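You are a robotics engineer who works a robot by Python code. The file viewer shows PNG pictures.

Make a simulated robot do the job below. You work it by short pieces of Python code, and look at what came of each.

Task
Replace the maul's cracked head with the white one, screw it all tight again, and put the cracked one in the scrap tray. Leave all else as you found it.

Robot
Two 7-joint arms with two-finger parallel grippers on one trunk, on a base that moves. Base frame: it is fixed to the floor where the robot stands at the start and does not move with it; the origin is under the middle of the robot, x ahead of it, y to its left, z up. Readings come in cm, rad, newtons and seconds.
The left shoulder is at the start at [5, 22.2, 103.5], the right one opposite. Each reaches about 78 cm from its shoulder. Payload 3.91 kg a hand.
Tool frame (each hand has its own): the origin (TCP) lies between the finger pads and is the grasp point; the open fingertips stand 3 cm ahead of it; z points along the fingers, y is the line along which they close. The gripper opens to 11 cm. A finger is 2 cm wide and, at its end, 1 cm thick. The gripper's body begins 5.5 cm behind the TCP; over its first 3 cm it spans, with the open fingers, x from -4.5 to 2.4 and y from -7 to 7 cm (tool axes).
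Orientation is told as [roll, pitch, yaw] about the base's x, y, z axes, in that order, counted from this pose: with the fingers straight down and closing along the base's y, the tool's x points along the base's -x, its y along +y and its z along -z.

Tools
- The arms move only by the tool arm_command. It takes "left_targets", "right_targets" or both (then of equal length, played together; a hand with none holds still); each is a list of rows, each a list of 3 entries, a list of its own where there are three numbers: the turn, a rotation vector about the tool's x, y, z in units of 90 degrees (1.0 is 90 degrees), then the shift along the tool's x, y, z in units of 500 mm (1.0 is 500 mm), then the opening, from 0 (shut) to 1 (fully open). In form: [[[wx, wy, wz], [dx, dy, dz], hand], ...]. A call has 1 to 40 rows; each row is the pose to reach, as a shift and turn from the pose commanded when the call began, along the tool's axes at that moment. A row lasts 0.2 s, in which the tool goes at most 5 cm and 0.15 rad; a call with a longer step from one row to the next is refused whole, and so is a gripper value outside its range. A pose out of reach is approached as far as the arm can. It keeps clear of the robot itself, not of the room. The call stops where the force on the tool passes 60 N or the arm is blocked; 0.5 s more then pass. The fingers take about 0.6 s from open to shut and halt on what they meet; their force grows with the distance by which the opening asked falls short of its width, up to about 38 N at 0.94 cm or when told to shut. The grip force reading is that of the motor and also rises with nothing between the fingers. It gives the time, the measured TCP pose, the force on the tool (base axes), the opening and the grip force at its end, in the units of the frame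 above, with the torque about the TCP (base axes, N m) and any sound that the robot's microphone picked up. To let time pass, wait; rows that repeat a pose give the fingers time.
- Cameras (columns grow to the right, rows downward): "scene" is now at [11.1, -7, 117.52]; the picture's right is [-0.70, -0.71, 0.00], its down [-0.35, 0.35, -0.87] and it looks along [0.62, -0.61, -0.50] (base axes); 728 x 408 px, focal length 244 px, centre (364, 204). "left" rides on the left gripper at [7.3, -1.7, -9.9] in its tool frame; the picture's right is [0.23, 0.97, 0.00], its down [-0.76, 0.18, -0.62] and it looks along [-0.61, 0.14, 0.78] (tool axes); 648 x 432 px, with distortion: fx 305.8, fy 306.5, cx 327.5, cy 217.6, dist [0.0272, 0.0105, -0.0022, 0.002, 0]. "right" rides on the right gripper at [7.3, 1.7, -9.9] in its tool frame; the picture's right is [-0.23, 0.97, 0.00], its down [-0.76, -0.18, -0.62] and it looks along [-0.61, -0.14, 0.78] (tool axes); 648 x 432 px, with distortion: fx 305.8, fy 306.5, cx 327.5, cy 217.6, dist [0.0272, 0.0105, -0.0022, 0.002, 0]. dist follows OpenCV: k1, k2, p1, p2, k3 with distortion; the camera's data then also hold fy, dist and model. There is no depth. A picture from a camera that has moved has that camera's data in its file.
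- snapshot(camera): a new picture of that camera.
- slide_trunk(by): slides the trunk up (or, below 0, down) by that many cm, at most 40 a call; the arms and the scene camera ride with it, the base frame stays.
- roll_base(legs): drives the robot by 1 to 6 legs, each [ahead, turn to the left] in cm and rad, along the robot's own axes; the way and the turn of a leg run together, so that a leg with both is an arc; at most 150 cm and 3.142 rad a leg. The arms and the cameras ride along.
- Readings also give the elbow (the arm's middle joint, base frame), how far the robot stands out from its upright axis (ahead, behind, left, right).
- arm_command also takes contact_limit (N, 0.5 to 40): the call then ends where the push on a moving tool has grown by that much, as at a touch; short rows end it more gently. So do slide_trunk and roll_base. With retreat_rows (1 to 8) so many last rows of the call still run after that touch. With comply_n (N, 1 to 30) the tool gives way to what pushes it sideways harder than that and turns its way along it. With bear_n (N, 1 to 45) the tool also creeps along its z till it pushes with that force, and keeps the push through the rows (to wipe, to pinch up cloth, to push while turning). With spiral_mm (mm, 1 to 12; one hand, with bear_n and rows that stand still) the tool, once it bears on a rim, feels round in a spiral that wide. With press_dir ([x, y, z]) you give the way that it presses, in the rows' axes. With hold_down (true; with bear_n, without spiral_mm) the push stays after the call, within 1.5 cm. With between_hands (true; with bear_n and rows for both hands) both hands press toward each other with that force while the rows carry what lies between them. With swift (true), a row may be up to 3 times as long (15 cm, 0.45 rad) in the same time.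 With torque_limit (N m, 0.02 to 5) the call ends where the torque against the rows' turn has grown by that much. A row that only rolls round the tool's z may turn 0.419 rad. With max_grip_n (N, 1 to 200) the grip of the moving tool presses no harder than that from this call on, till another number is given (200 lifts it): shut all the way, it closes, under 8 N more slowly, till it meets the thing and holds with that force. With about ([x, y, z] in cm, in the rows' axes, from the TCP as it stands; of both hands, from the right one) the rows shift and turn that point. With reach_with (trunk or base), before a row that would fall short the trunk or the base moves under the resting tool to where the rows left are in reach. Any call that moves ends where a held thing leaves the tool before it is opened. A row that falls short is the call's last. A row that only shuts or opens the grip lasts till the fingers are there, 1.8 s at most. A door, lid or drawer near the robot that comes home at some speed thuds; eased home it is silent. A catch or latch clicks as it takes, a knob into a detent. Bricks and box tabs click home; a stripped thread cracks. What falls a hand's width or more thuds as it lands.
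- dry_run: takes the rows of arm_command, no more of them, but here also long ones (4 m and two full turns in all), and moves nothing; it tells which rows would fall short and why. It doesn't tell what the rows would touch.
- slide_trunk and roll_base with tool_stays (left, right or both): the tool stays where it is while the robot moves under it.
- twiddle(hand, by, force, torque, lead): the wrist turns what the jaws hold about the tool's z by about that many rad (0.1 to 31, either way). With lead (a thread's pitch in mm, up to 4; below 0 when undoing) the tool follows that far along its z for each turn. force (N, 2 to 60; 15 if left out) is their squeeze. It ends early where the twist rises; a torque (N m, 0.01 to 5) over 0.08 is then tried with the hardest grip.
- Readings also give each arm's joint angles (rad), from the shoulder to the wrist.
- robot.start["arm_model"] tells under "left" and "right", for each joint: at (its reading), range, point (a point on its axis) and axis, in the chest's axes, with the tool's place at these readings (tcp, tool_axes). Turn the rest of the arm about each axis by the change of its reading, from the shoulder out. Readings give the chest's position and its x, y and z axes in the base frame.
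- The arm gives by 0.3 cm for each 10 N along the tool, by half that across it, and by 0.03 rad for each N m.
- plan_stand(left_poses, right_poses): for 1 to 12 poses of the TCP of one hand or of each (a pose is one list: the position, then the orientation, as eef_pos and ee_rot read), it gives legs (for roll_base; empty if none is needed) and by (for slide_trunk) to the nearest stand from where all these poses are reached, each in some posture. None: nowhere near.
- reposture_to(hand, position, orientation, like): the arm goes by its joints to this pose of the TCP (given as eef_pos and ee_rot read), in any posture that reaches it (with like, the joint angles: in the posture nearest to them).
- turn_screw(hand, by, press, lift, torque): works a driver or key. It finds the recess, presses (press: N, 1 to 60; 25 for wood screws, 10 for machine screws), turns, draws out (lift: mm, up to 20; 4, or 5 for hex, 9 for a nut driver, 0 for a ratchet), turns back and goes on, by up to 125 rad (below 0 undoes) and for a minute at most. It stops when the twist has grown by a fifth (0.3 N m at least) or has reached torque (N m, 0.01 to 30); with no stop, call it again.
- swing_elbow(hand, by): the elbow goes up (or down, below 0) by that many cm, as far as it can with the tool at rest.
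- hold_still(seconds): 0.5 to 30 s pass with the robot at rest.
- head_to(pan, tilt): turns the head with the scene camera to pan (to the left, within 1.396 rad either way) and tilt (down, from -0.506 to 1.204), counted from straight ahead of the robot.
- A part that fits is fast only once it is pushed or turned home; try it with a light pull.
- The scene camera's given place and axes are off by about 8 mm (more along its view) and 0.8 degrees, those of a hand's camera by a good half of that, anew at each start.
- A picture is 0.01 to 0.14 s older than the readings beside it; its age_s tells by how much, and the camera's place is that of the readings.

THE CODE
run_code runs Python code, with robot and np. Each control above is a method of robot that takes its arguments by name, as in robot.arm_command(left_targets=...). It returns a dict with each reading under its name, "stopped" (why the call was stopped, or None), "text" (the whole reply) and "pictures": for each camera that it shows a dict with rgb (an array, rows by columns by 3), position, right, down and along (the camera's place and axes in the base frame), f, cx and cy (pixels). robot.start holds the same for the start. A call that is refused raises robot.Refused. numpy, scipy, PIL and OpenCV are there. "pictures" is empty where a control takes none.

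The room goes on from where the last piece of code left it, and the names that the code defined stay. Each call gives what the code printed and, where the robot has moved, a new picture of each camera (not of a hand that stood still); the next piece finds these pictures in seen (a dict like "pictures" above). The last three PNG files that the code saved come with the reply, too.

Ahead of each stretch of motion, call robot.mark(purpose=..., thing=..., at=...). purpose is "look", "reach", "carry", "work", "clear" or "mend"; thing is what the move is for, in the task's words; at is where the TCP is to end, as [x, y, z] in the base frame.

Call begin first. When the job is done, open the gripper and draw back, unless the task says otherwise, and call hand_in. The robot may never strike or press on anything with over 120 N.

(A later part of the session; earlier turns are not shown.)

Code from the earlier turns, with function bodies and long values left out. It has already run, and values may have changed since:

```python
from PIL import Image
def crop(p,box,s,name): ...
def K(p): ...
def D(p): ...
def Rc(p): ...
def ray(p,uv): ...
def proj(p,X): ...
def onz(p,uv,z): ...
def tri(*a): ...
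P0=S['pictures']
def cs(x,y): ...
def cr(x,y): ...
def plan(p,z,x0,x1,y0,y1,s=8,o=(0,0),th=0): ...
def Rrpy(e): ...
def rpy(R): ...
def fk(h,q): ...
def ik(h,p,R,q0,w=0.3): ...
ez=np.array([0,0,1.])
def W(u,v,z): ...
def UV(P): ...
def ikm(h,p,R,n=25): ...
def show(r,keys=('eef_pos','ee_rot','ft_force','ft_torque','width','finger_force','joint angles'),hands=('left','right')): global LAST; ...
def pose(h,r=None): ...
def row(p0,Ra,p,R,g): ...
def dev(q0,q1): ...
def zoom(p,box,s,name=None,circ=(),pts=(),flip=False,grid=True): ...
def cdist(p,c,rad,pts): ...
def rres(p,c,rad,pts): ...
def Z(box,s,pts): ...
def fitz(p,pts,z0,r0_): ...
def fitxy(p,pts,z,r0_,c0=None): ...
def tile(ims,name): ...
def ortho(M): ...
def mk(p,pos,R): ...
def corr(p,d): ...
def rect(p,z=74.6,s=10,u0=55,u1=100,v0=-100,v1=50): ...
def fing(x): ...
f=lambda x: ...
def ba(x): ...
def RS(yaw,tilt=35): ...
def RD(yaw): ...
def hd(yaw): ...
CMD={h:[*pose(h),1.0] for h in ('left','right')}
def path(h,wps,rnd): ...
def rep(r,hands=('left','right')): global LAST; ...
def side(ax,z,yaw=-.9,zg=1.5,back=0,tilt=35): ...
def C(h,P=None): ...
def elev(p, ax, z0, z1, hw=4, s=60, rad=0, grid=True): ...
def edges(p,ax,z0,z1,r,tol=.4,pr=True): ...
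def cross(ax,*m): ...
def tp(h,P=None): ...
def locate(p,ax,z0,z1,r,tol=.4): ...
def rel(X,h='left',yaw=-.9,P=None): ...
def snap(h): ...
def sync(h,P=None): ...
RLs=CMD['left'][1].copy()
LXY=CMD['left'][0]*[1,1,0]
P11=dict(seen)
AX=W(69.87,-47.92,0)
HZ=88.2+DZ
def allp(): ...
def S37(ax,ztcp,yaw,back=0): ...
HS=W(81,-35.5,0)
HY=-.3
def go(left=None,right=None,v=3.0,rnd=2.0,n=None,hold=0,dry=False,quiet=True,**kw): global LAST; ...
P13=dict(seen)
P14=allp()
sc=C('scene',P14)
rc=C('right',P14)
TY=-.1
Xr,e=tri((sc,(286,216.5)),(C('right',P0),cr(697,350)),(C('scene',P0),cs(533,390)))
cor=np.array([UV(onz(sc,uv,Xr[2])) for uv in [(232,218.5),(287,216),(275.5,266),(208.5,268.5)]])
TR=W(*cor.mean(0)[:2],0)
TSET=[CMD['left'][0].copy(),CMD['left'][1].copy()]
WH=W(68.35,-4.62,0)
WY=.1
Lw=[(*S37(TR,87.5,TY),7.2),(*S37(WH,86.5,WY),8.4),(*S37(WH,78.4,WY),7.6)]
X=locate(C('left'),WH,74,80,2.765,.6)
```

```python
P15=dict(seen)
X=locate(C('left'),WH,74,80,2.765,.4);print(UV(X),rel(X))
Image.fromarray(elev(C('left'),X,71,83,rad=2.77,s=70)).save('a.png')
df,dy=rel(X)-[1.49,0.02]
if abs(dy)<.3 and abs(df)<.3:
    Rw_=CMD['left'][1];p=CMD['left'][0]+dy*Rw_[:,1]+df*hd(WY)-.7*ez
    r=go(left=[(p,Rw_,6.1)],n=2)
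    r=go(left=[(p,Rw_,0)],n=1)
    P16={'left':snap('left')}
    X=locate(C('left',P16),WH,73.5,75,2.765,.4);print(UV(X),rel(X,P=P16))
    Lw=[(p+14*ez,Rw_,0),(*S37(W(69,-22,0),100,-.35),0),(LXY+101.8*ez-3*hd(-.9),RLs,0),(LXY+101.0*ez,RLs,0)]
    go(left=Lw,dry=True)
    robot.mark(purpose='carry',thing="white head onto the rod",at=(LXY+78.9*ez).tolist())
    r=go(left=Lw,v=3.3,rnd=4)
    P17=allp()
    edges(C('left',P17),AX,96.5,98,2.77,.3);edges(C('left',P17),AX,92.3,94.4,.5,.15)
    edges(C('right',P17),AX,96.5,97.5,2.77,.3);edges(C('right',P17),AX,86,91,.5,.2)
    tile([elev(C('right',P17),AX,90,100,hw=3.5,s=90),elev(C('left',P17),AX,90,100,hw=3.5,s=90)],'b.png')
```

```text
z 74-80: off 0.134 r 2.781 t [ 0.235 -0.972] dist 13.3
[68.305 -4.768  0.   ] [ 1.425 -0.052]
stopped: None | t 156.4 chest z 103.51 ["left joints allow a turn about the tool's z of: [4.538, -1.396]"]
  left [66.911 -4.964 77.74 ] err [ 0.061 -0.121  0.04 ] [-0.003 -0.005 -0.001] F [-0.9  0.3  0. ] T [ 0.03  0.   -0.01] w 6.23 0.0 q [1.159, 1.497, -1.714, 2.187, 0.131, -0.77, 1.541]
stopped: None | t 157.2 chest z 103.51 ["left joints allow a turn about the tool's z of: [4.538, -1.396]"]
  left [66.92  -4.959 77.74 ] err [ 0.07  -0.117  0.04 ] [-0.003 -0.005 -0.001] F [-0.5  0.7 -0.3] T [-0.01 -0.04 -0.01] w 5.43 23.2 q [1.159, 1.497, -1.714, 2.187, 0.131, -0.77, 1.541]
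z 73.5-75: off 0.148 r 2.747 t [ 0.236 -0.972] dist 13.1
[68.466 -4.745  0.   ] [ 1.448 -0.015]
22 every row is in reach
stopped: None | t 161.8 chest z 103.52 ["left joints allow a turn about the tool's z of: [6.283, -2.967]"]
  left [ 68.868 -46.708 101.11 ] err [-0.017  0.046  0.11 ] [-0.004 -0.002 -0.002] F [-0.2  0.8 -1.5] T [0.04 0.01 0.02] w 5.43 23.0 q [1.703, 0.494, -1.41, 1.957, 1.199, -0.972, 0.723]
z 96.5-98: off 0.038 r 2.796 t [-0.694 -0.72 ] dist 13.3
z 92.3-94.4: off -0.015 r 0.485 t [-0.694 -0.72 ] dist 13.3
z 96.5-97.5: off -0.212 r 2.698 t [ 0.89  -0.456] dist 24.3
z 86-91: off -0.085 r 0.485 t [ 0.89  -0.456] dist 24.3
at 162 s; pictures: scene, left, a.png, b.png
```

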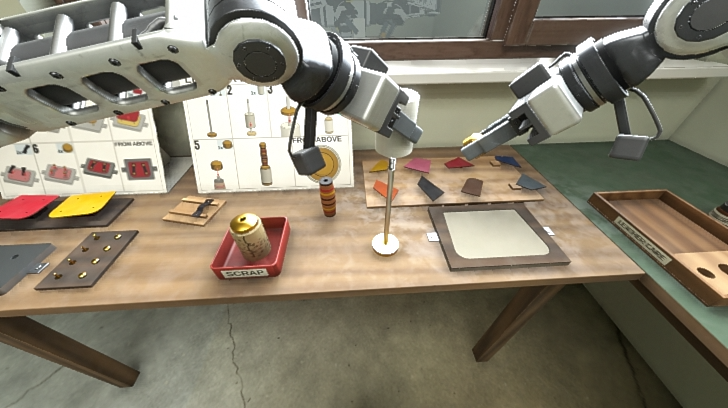

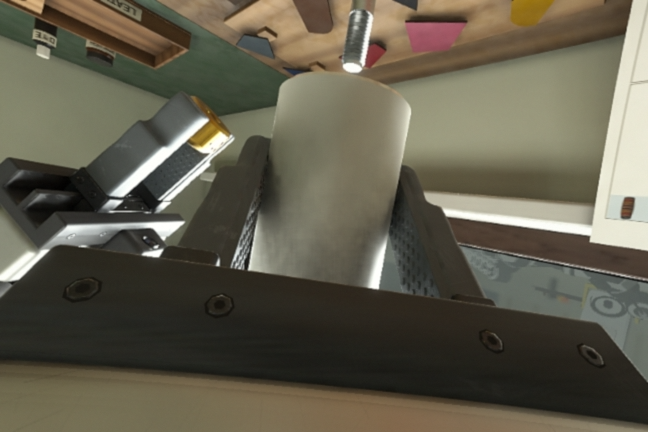

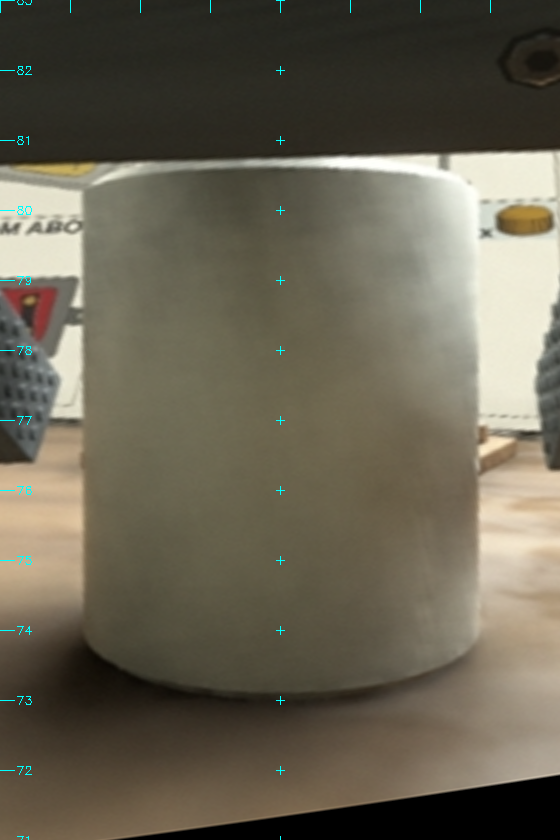

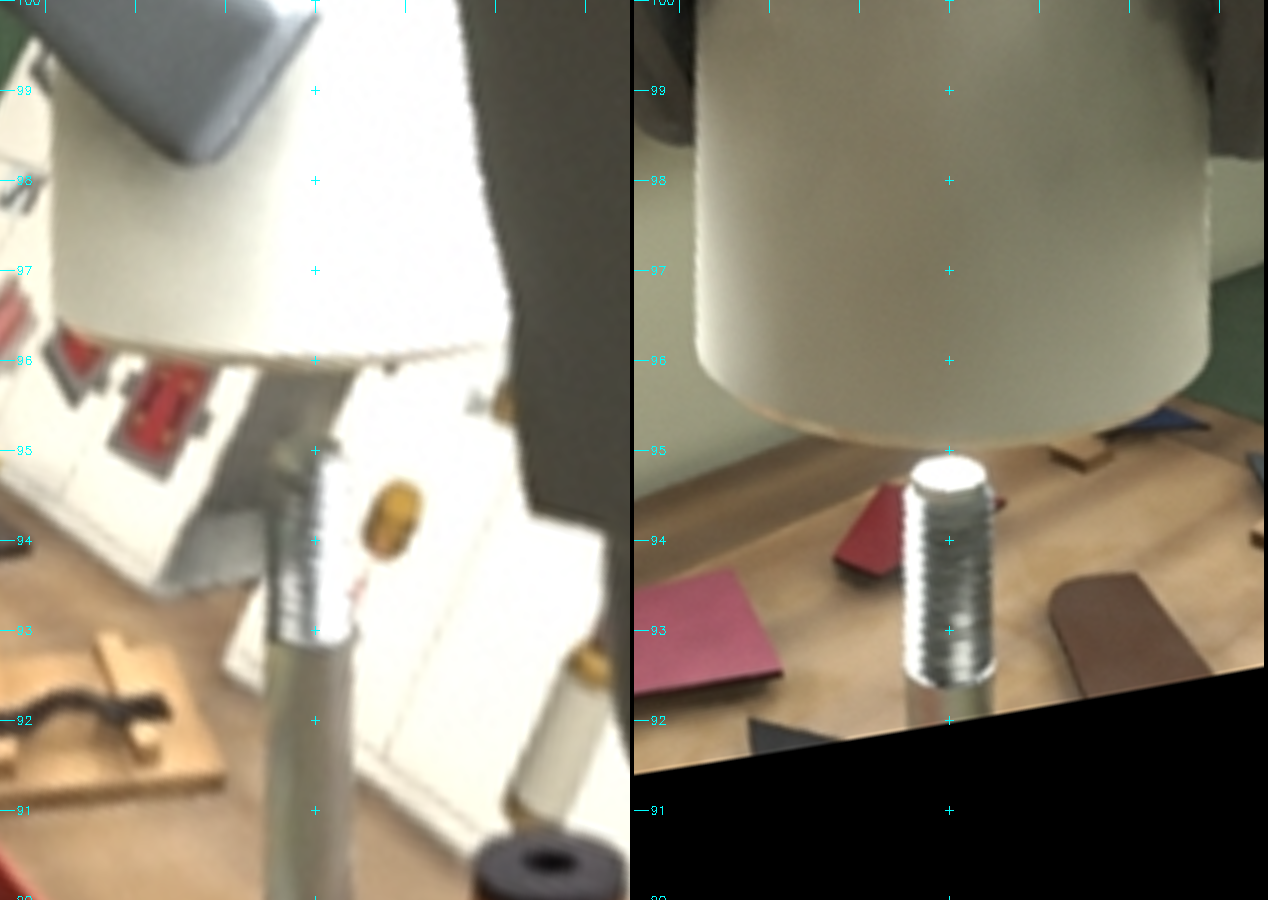

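```python
LX=LXY+W(.066,0,0)
r=go(left=[(LX+100.2*ez,RLs,0),(LX+97.8*ez,RLs,0)],v=.2,rnd=.1,contact_limit=2.5)
P18=allp()
edges(C('right',P18),AX,86,91,.5,.2)
tile([elev(C('right',P18),AX,88,98,hw=3.5,s=80),elev(C('left',P18),AX,88,98,hw=3.5,s=80)],'b.png')
```

```text
stopped: None | t 165.9 chest z 103.54 ["left joints allow a turn about the tool's z of: [6.283, -3.142]"]
  left [ 68.907 -46.723  97.83 ] err [-0.043  0.031  0.03 ] [-0.002 -0.    -0.002] F [-0.7  0.3 -2.4] T [0.01 0.01 0.  ] w 5.43 22.5 q [1.653, 0.504, -1.468, 1.981, 1.107, -0.923, 0.759]
z 86-91: off -0.075 r 0.495 t [ 0.89  -0.456] dist 24.3
at 166 s; pictures: scene, left, b.png
```

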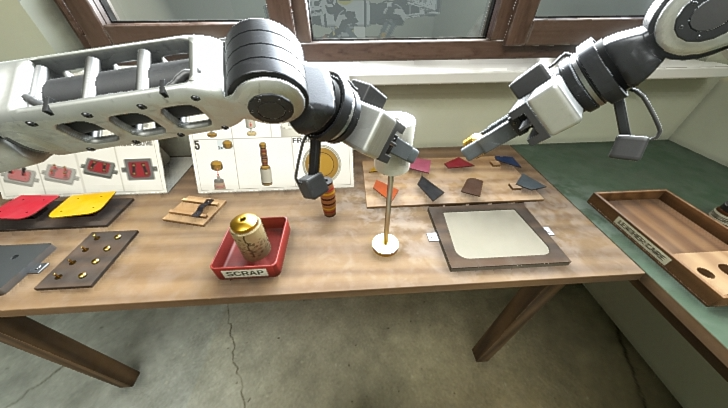

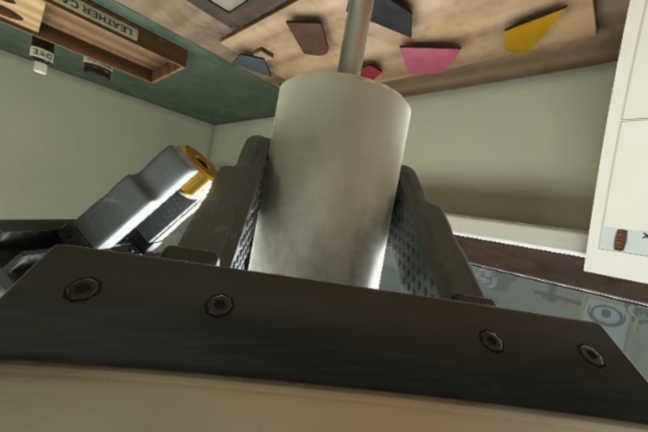

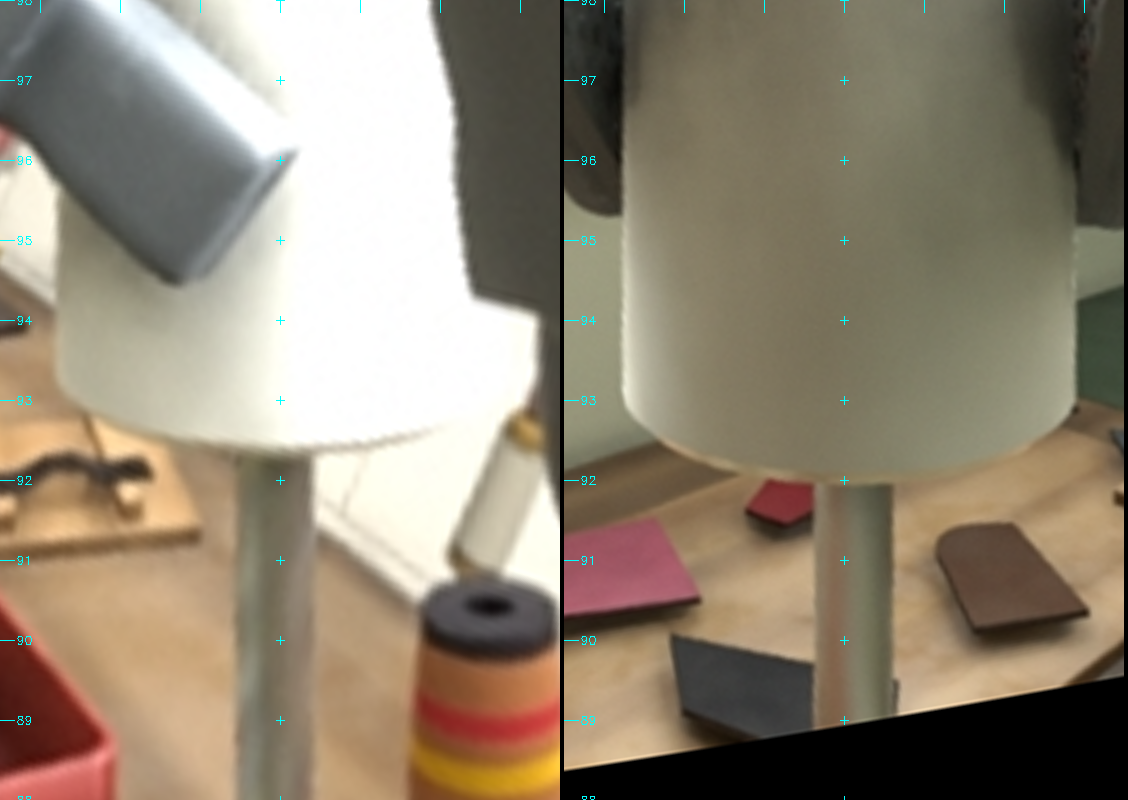

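```python
r=go(left=[(LX+79.7*ez,RLs,0)],v=1,contact_limit=4)
if not r['stopped']:
    r=go(left=[(LX+78.2*ez,RLs,0)],v=.12,contact_limit=9)
P19=allp()
edges(C('right',P19),AX,86,91,.5,.2)
tile([elev(C('left',P19),AX,72,82,hw=3.5,s=80,rad=2.78),elev(C('left',P13),AX,72,82,hw=3.5,s=80,rad=2.78)],'b.png')
```

```text
stopped: None | t 173.6 chest z 103.53 ["left joints allow a turn about the tool's z of: [5.411, -3.316]"]
  left [ 68.919 -46.849  79.7  ] err [-0.031 -0.095  0.   ] [-0.004 -0.002 -0.002] F [-0.1  0.5 -2.2] T [0.02 0.02 0.01] w 5.43 23.3 q [1.248, 0.492, -1.635, 1.906, 0.562, -0.726, 0.878]
stopped: stopped in row 14 (left hand): the force on the tool changed by as much as was asked; the commanded pose now lies on the row's line, as far along as the tool got | t 177.0 chest z 103.52 ["left joints allow a turn about the tool's z of: [5.411, -3.316]", "stopped in row 14 (left hand): the force on the tool changed by as much as was asked; the commanded pose now lies on the row's line, as far along as the tool got"]
  left [ 68.966 -46.632  78.86 ] err [ 0.015  0.122 -0.002] [-0.005 -0.003  0.   ] F [0.2 0.8 0.6] T [-0.03 -0.    0.01] w 5.43 23.0 q [1.223, 0.49, -1.634, 1.892, 0.538, -0.714, 0.876]
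z 86-91: off -0.020 r 0.490 t [ 0.89  -0.457] dist 24.4
at 177 s; pictures: scene, left, b.png
```

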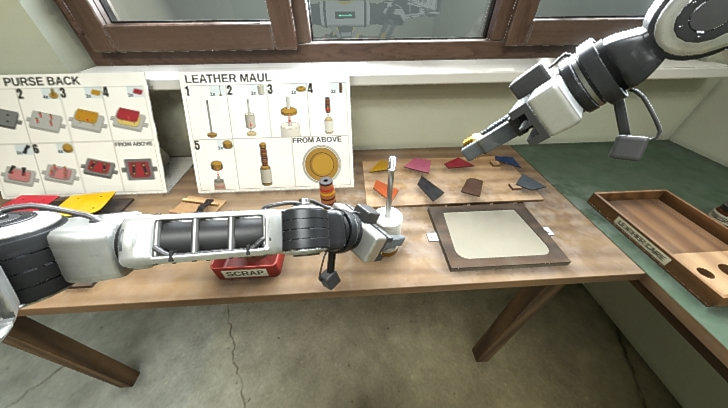

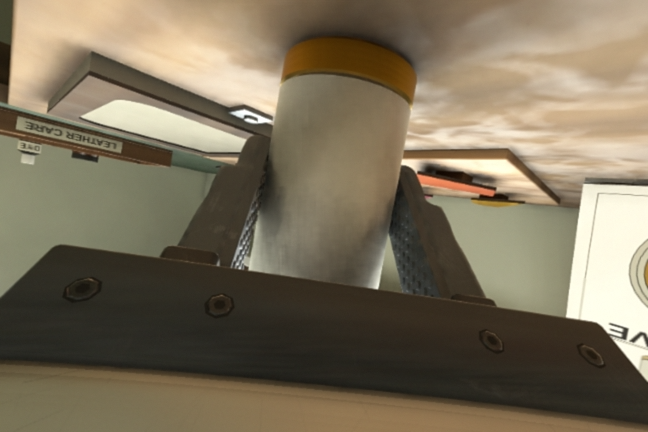

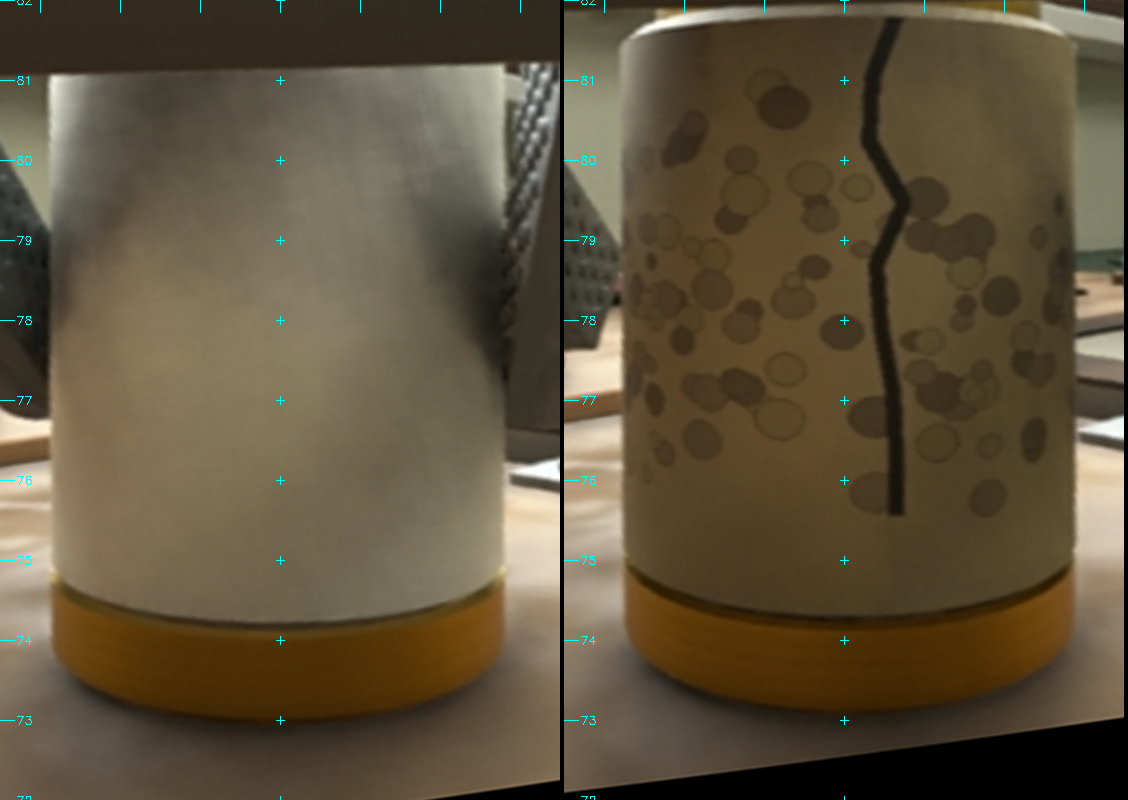

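```python
def S12(ax,ztcp,yaw,back=0): return np.r_[ax[:2],ztcp]-(2.0+back)*hd(yaw),RS(yaw,12)
Lw=[(LX+83*ez-5.5*hd(-.9),RS(-.9,30),7.2),(W(65,-33,86.5),RS(-.5,18),7.2),(*S12(TR,86.3,TY,.5),7.0),(*S12(TR,83.1,TY),6.6)]
go(left=Lw,dry=True)
robot.mark(purpose='clear',thing="white head",at=Lw[0][0].tolist())
r=go(left=[(*CMD['left'][:2],7.0)],n=2)
robot.mark(purpose='reach',thing="brass washer",at=Lw[-1][0].tolist())
r=go(left=Lw,v=3,rnd=2)
P20=allp()
X=locate(C('left',P20),TR,78,80.5,2.78,.4);print(UV(X),rel(X,P=P20))
p,R=tp('left',P20);print('corner z',(p+R@[.97,0,2.99])[2])
tile([elev(C('left',P20),X,77,86,hw=4,s=80,rad=2.78),elev(C('left',P20),X,77,86,hw=4,s=80,rad=2.4)],'b.png')
zoom(C('right',P20),(440,30,620,190),6,'a.png',flip=True,grid=False)
```

```text
15 every row is in reach
stopped: None | t 177.8 chest z 103.53 ["left joints allow a turn about the tool's z of: [5.411, -3.316]"]
  left [ 68.931 -46.604  78.84 ] err [-0.019  0.151 -0.022] [-0.005 -0.003  0.   ] F [ 0.  -0.3  0.3] T [ 0.02 -0.05  0.02] w 7.03 0.1 q [1.222, 0.492, -1.634, 1.894, 0.536, -0.714, 0.876]
stopped: None | t 181.2 chest z 103.57 ["left joints allow a turn about the tool's z of: [5.236, -3.142]"]
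  left [ 68.001 -20.459  83.02 ] err [-0.071  0.096 -0.08 ] [-0.002 -0.002 -0.005] F [-0.1 -1.   0.6] T [-0.02  0.02 -0.01] w 6.71 0.1 q [0.656, 1.131, -1.29, 2.316, -0.501, -1.059, 1.634]
z 78-80.5: off 0.119 r 2.766 t [ 0.031 -1.   ] dist 12.6
[ 70.13  -20.873   0.   ] [ 2.005 -0.134]
corner z 81.2798430482341
at 181 s; pictures: scene, left, b.png, a.png
```

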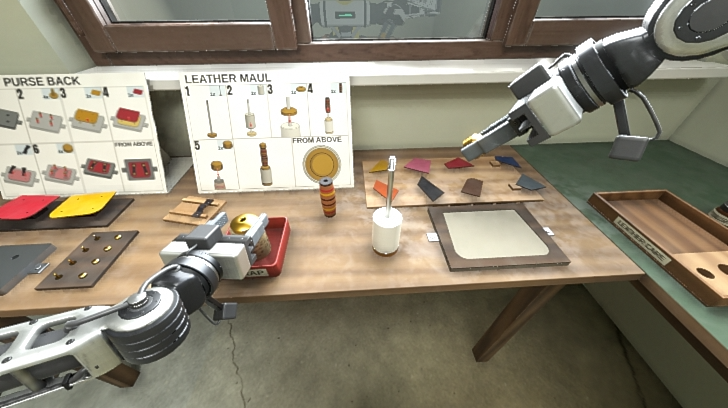

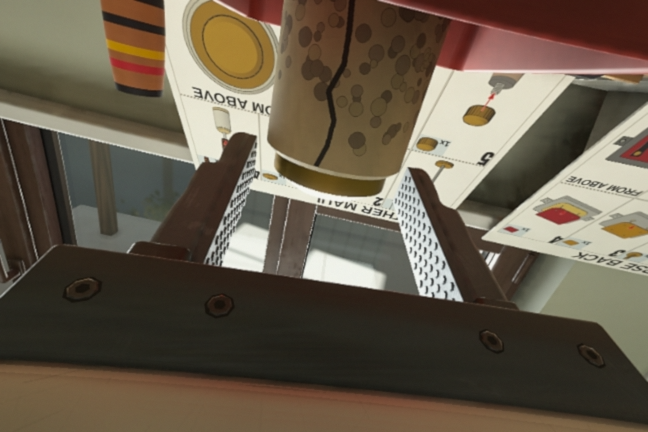

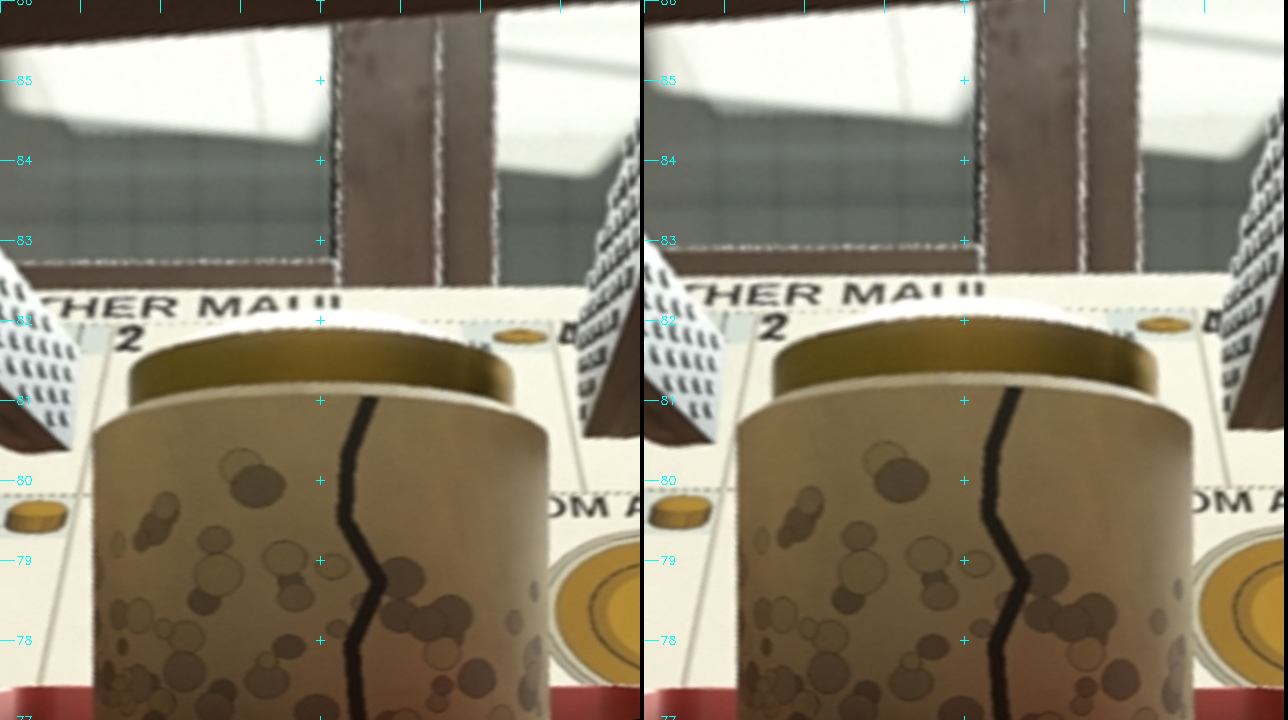

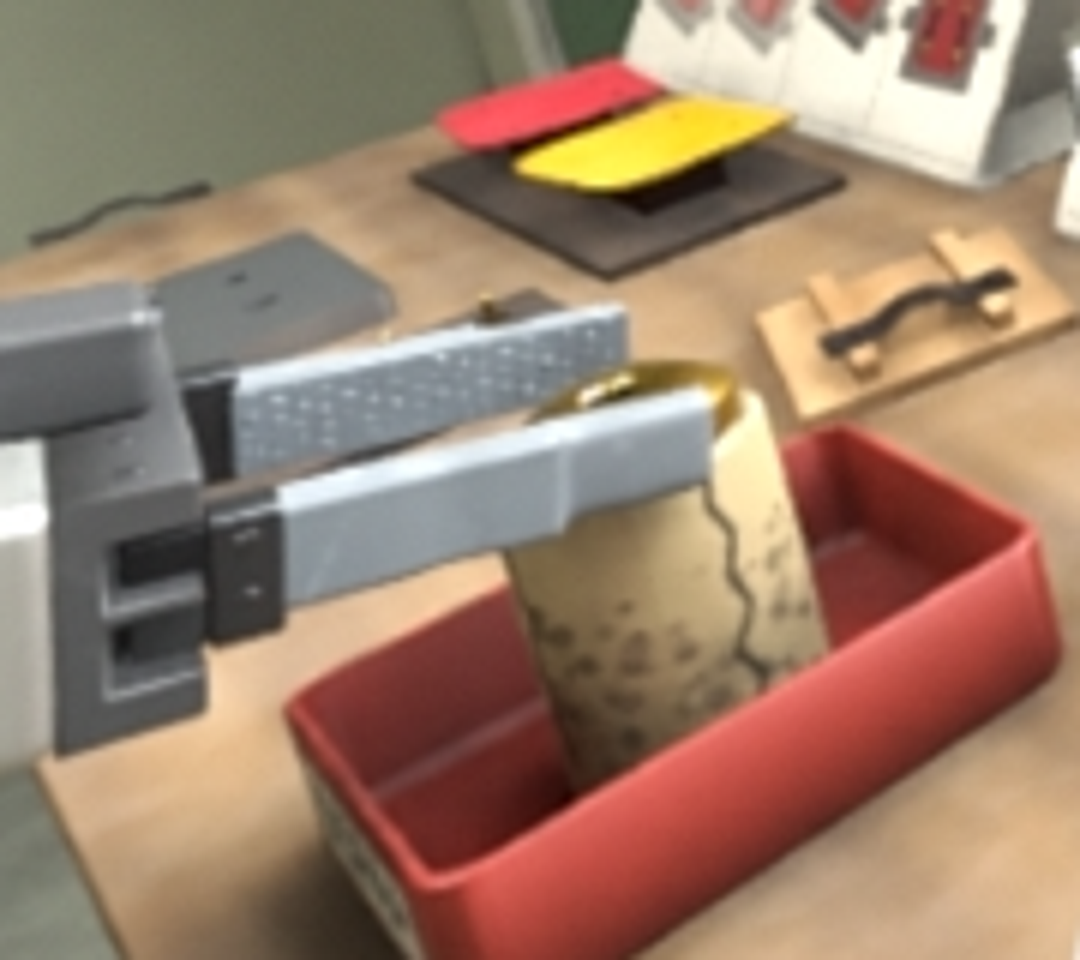

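```python
Rw_=CMD['left'][1];p=CMD['left'][0]-.14*Rw_[:,1]+.11*ez
r=go(left=[(p,Rw_,5.9)],n=1)
r=go(left=[(p,Rw_,5.0)],n=2)
r=go(left=[(p,Rw_,0)],n=1,max_grip_n=18)
P21={'left':snap('left')};WZ=p[2]
AX2=AX+W(.05,0,0)
# the rod as the commanded poses see it
ROD=LX+1.46*hd(-.9)
if 4.3<r['left_width']<4.9:
    Lw=[(p+6*ez,Rw_,0),(*S12(W(69.5,-34,0),98,-.55),0),(*S12(ROD,98.8,-.9,3),0),(*S12(ROD,97.9,-.9),0)]
    go(left=Lw,dry=True)
    robot.mark(purpose='carry',thing="brass washer onto the rod",at=S12(ROD,83.9,-.9)[0].tolist())
    r=go(left=Lw,v=2.8,rnd=3)
    P22=allp()
    edges(C('left',P22),AX,90.5,92.5,.5,.25);edges(C('left',P22),AX,96.1,96.7,2.35,.3)
    edges(C('right',P22),AX,86,91,.5,.2)
    tile([elev(C('right',P22),AX,90,100,hw=3.5,s=90),elev(C('left',P22),AX,90,100,hw=3.5,s=90)],'b.png')
```

```text
stopped: None | t 182.2 chest z 103.57 ["left joints allow a turn about the tool's z of: [5.236, -3.142]"]
  left [ 68.049 -20.668  83.25 ] err [-0.009  0.027  0.04 ] [-0.002 -0.002 -0.006] F [ 0.5 -1.2  0.6] T [-0.01  0.02  0.  ] w 5.83 0.1 q [0.661, 1.126, -1.29, 2.321, -0.492, -1.066, 1.623]
stopped: None | t 182.7 chest z 103.57 ["left joints allow a turn about the tool's z of: [5.236, -3.142]"]
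  left [ 68.062 -20.673  83.25 ] err [0.004 0.022 0.04 ] [-0.002 -0.002 -0.005] F [1.  0.8 0.6] T [0.   0.02 0.02] w 5.01 0.1 q [0.661, 1.126, -1.29, 2.321, -0.49, -1.066, 1.623]
stopped: None | t 183.4 chest z 103.57 ["left joints allow a turn about the tool's z of: [5.236, -3.142]"]
  left [ 68.005 -20.665  83.26 ] err [-0.054  0.03   0.05 ] [-0.002 -0.002 -0.005] F [-1.5 -0.3  0.1] T [-0.01 -0.01 -0.03] w 4.65 15.2 q [0.66, 1.126, -1.29, 2.323, -0.492, -1.068, 1.623]
14 every row is in reach
stopped: None | t 186.8 chest z 103.56 ["left joints allow a turn about the tool's z of: [5.76, -3.142]"]
  left [ 68.527 -46.257  98.01 ] err [-0.088  0.074  0.11 ] [ 0.001 -0.001  0.003] F [ 1.2 -1.2 -0.6] T [0.05 0.02 0.01] w 4.65 18.6 q [1.267, 0.604, -1.312, 2.145, 0.421, -0.717, 0.983]
z 90.5-92.5: off 0.095 r 0.495 t [-0.686 -0.727] dist 12.7
z 96.1-96.7: off 0.072 r 2.382 t [-0.686 -0.727] dist 12.7
z 86-91: off -0.045 r 0.495 t [ 0.89  -0.456] dist 24.3
at 187 s; pictures: scene, left, b.png
```

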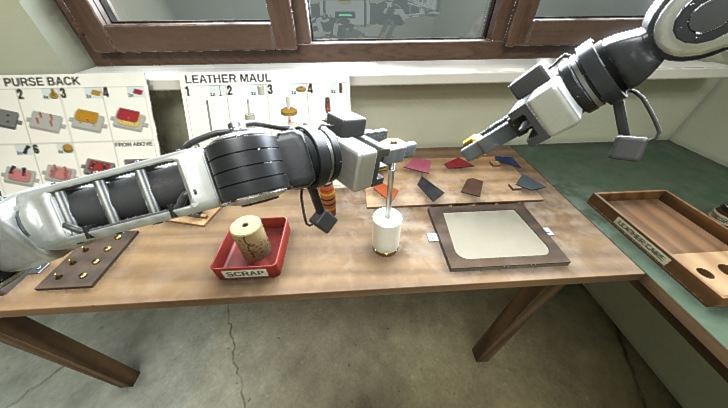

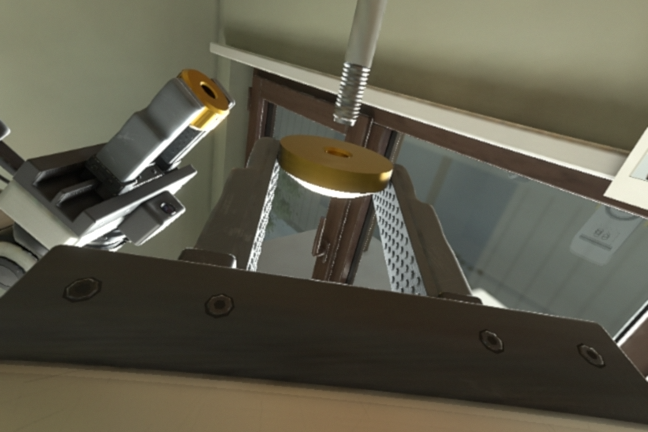

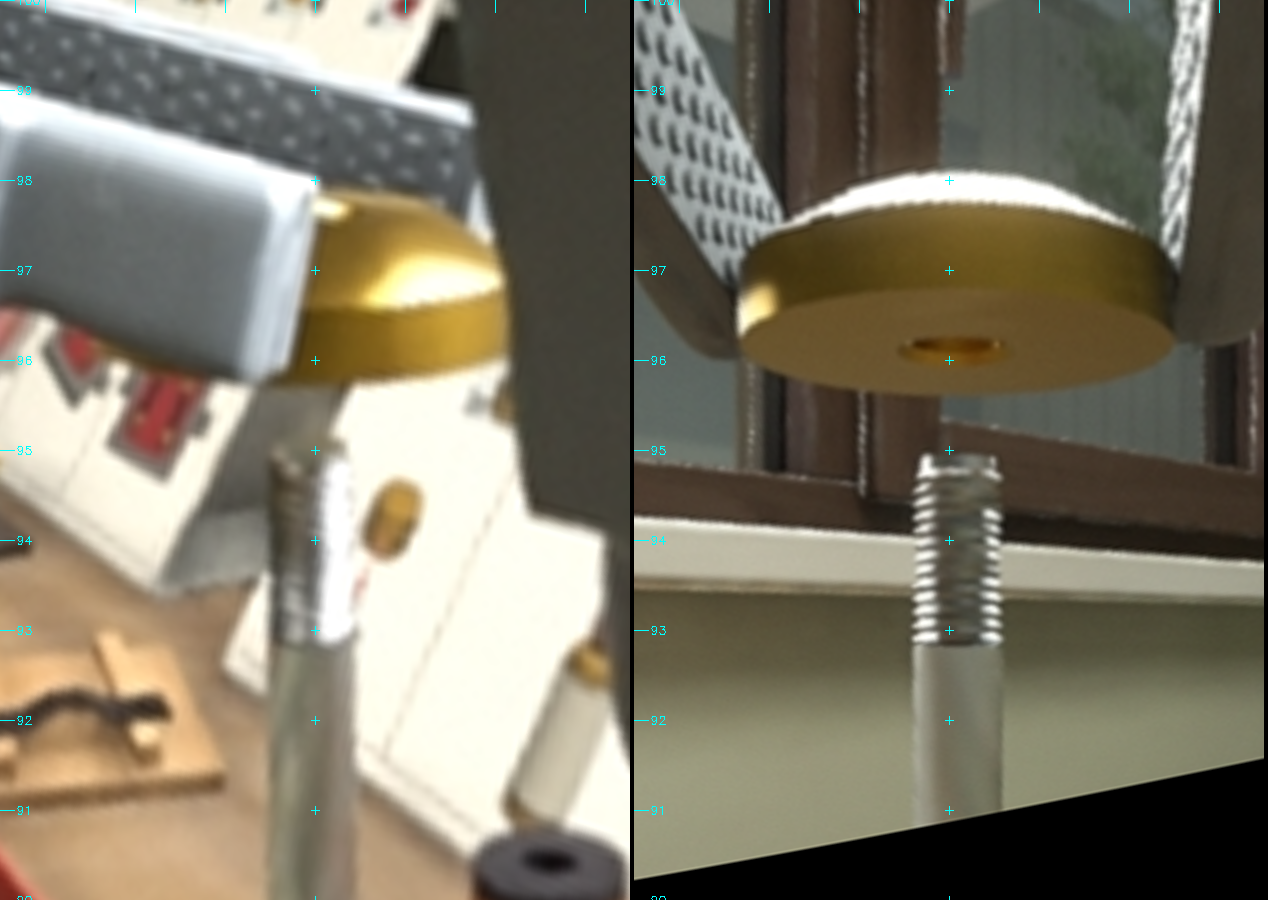

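```python
ROD=ROD+W(.01,-.04,0)
r=go(left=[(*S12(ROD,97.2,-.9),0),(*S12(ROD,95.4,-.9),0)],v=.2,rnd=.1,contact_limit=2.5)
P23=allp()
tile([elev(C('right',P23),AX,88,98,hw=3.5,s=70),elev(C('left',P23),AX,88,98,hw=3.5,s=70)],'a.png')
o=edges(C('right',P23),AX,86,91,.5,.2)
if not r['stopped'] and abs(o[0]+.045)<.15:
    r=go(left=[(*S12(ROD,84.8,-.9),0)],v=1,contact_limit=3.5)
    if not r['stopped']:
        r=go(left=[(*S12(ROD,83.3,-.9),0)],v=.12,contact_limit=5)
P24=allp()
tile([elev(C('right',P24),AX,78,88,hw=3.5,s=70),elev(C('left',P24),AX,78,88,hw=3.5,s=70,rad=2.4)],'b.png')
```

```text
stopped: None | t 190.0 chest z 103.61 ["left joints allow a turn about the tool's z of: [5.76, -3.142]"]
  left [ 68.51  -46.341  95.33 ] err [-0.115  0.03  -0.07 ] [ 0.001 -0.     0.002] F [ 0.3 -0.5 -0.6] T [ 0.01  0.02 -0.03] w 4.65 19.5 q [1.21, 0.609, -1.34, 2.135, 0.332, -0.686, 1.007]
z 86-91: off -0.045 r 0.485 t [ 0.89  -0.456] dist 24.3
stopped: None | t 194.7 chest z 103.61 ["left joints allow a turn about the tool's z of: [5.585, -3.142]"]
  left [ 68.555 -46.42   84.79 ] err [-0.07  -0.048 -0.01 ] [ 0.001 -0.     0.002] F [ 0.7 -0.3 -1.8] T [ 0.02 -0.    0.03] w 4.65 18.3 q [0.881, 0.583, -1.332, 2.007, 0.017, -0.518, 0.998]
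stopped: stopped in row 11 (left hand): the force on the tool changed by as much as was asked; the commanded pose now lies on the row's line, as far along as the tool got | t 197.5 chest z 103.61 ["left joints allow a turn about the tool's z of: [5.585, -3.142]", "stopped in row 11 (left hand): the force on the tool changed by as much as was asked; the commanded pose now lies on the row's line, as far along as the tool got"]
  left [ 68.663 -46.317  83.99 ] err [ 0.038  0.054 -0.002] [-0.001 -0.001  0.004] F [-0.2  0.5  0.5] T [-0.05 -0.01  0.02] w 4.65 18.7 q [0.869, 0.583, -1.342, 1.993, -0.023, -0.501, 1.026]
at 198 s; pictures: scene, left, a.png, b.png
```

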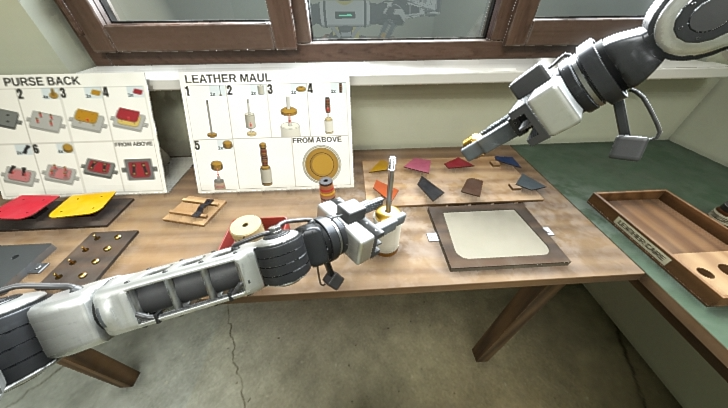

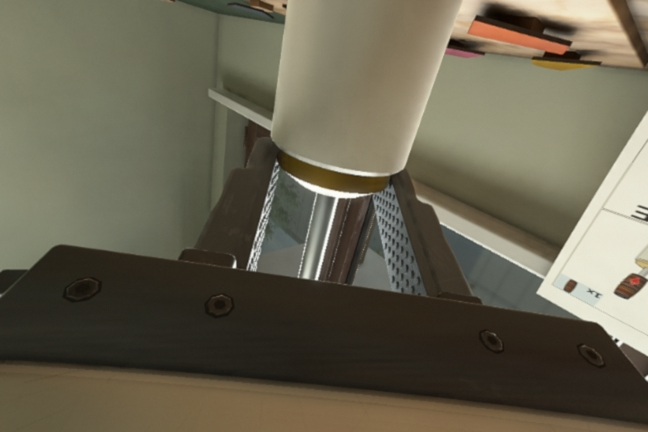

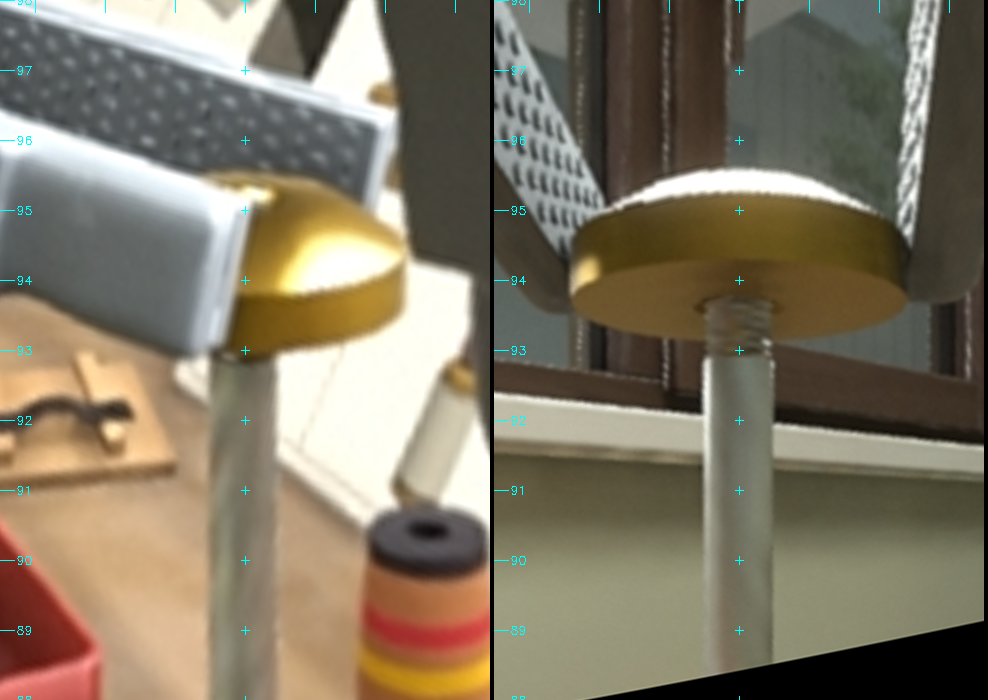

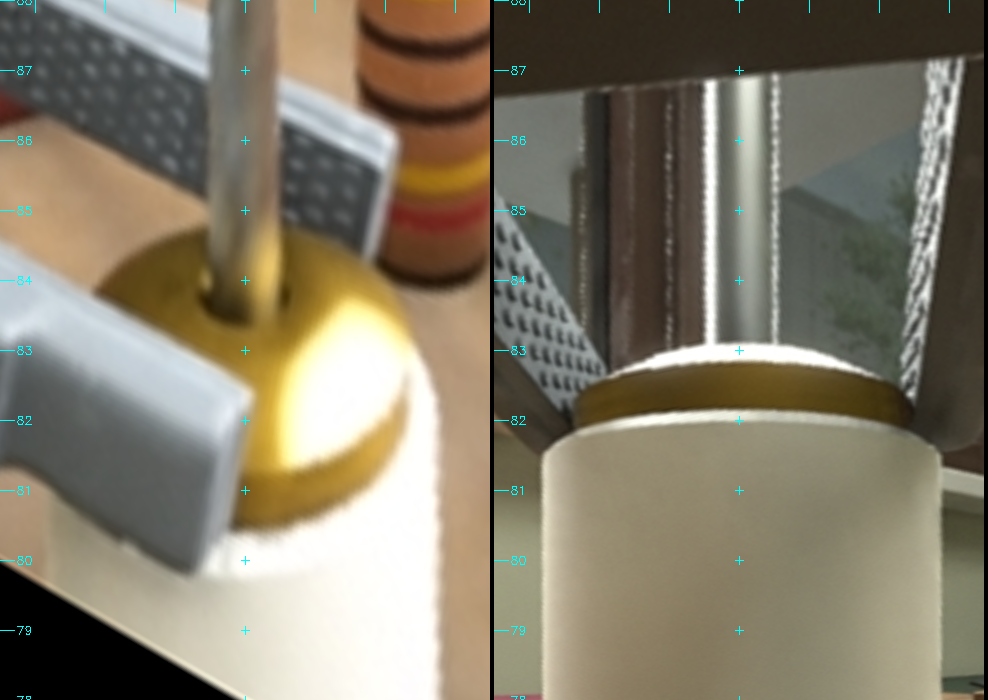

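```python
Lw=[(*S12(ROD,85,-.9,5.5),6.2),(W(66.5,-36.5,83.5),RS(-.6,28),6.2),(*S37(HS,80,HY,6),6.2),(*S37(HS,78.8,HY),5.2)]
go(left=Lw,dry=True)
robot.mark(purpose='clear',thing="brass washer",at=Lw[0][0].tolist())
r=go(left=[(*CMD['left'][:2],6.2)],n=2)
robot.mark(purpose='reach',thing="maul's handle",at=Lw[-1][0].tolist())
r=go(left=Lw,v=2.8,rnd=2)
P25=allp()
X=locate(C('left',P25),HS,77.1,78.8,1.705,.35);print(UV(X),rel(X,P=P25))
X=locate(C('left',P11),AX,87.5,89.2,1.705,.25);print(UV(X),rel(X,P=P11))
```

```text
15 every row is in reach
stopped: None | t 198.3 chest z 103.61 ["left joints allow a turn about the tool's z of: [5.585, -3.142]"]
  left [ 68.667 -46.326  83.96 ] err [ 0.042  0.045 -0.032] [-0.003 -0.002  0.004] F [-0.6  0.1  0.8] T [ 0.    0.   -0.01] w 6.23 0.0 q [0.869, 0.583, -1.342, 1.991, -0.023, -0.501, 1.026]
stopped: None | t 201.8 chest z 103.63 ["left joints allow a turn about the tool's z of: [5.236, -2.967]"]
  left [ 79.782 -35.07   78.74 ] err [ 0.167  0.002 -0.06 ] [ 0.001 -0.001 -0.   ] F [ 0.3 -0.5  0.4] T [-0.03 -0.   -0.01] w 5.37 0.0 q [0.995, 0.536, -1.279, 1.733, 0.34, -1.023, 1.009]
z 77.1-78.8: off 0.084 r 1.695 t [-0.169 -0.986] dist 13.0
[ 81.058 -35.595   0.   ] [ 1.366 -0.06 ]
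z 87.5-89.2: off 0.088 r 1.701 t [-0.695 -0.719] dist 13.2
[ 69.833 -48.007   0.   ] [ 1.455 -0.059]
at 202 s; pictures: scene, left
```

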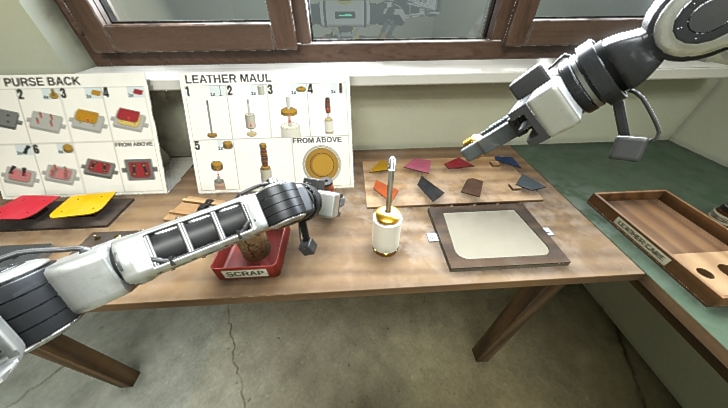

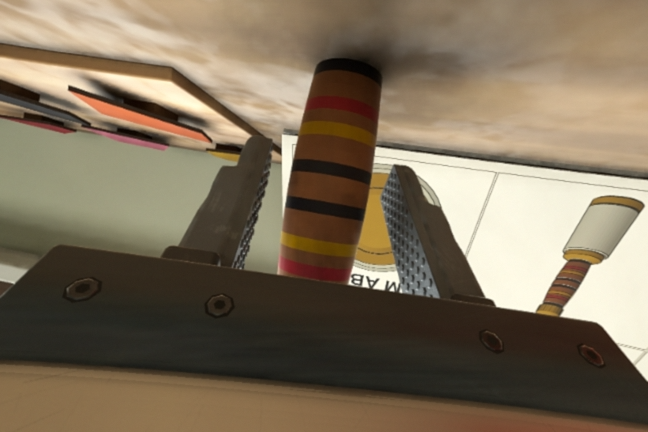

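```python
Rw_=CMD['left'][1];p=CMD['left'][0]-.05*Rw_[:,1]-.06*hd(HY)
r=go(left=[(p,Rw_,3.9)],n=2)
r=go(left=[(p,Rw_,0)],n=1,max_grip_n=25)
Lw=[(p+12*ez,Rw_,0),(*S37(W(76,-39,0),102.5,-.55),0),(*S37(W(71.5,-45,0),103,-.85),0),(LX+102.0*ez,RLs,0)]
go(left=Lw,dry=True)
robot.mark(purpose='carry',thing="maul's handle onto the rod",at=(LX+HZ*ez).tolist())
r=go(left=Lw,v=3,rnd=3)
P26=allp()
edges(C('left',P26),AX,96.6,97.6,1.5,.25);edges(C('left',P26),AX,93.2,94.4,.5,.15)
edges(C('right',P26),AX,96.4,97.5,1.5,.25);edges(C('right',P26),AX,86,91,.5,.2)
tile([elev(C('right',P26),AX,90,100,hw=3.5,s=90),elev(C('left',P26),AX,90,100,hw=3.5,s=90)],'b.png')
```

```text
stopped: None | t 202.6 chest z 103.63 ["left joints allow a turn about the tool's z of: [5.236, -2.967]"]
  left [ 79.623 -35.107  78.84 ] err [ 0.081 -0.005  0.04 ] [ 0.001 -0.001 -0.   ] F [-0.6  0.5 -0.3] T [ 0.02 -0.01 -0.02] w 3.88 0.0 q [0.993, 0.538, -1.279, 1.738, 0.339, -1.026, 1.011]
stopped: None | t 203.3 chest z 103.63 ["left joints allow a turn about the tool's z of: [5.236, -2.967]"]
  left [ 79.642 -35.099  78.83 ] err [0.099 0.003 0.03 ] [ 0.    -0.001 -0.001] F [-0.6  0.5 -0.2] T [ 0.02 -0.    0.01] w 3.35 22.3 q [0.993, 0.538, -1.279, 1.737, 0.339, -1.025, 1.011]
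15 every row is in reach
stopped: None | t 206.7 chest z 103.66 ["left joints allow a turn about the tool's z of: [3.84, -2.967]"]
  left [ 68.807 -46.669 101.86 ] err [-0.144  0.085 -0.14 ] [0.003 0.001 0.004] F [ 0.3 -0.3 -0.4] T [0.03 0.03 0.02] w 3.3 22.4 q [1.41, 0.391, -1.056, 1.946, 1.082, -1.265, 0.578]
z 96.6-97.6: off 0.020 r 1.490 t [-0.696 -0.718] dist 13.1
z 93.2-94.4: off 0.035 r 0.395 t [-0.696 -0.718] dist 13.1
z 96.4-97.5: off -0.055 r 1.492 t [ 0.89  -0.456] dist 24.4
z 86-91: off -0.055 r 0.485 t [ 0.89  -0.456] dist 24.4
at 207 s; pictures: scene, left, b.png
```

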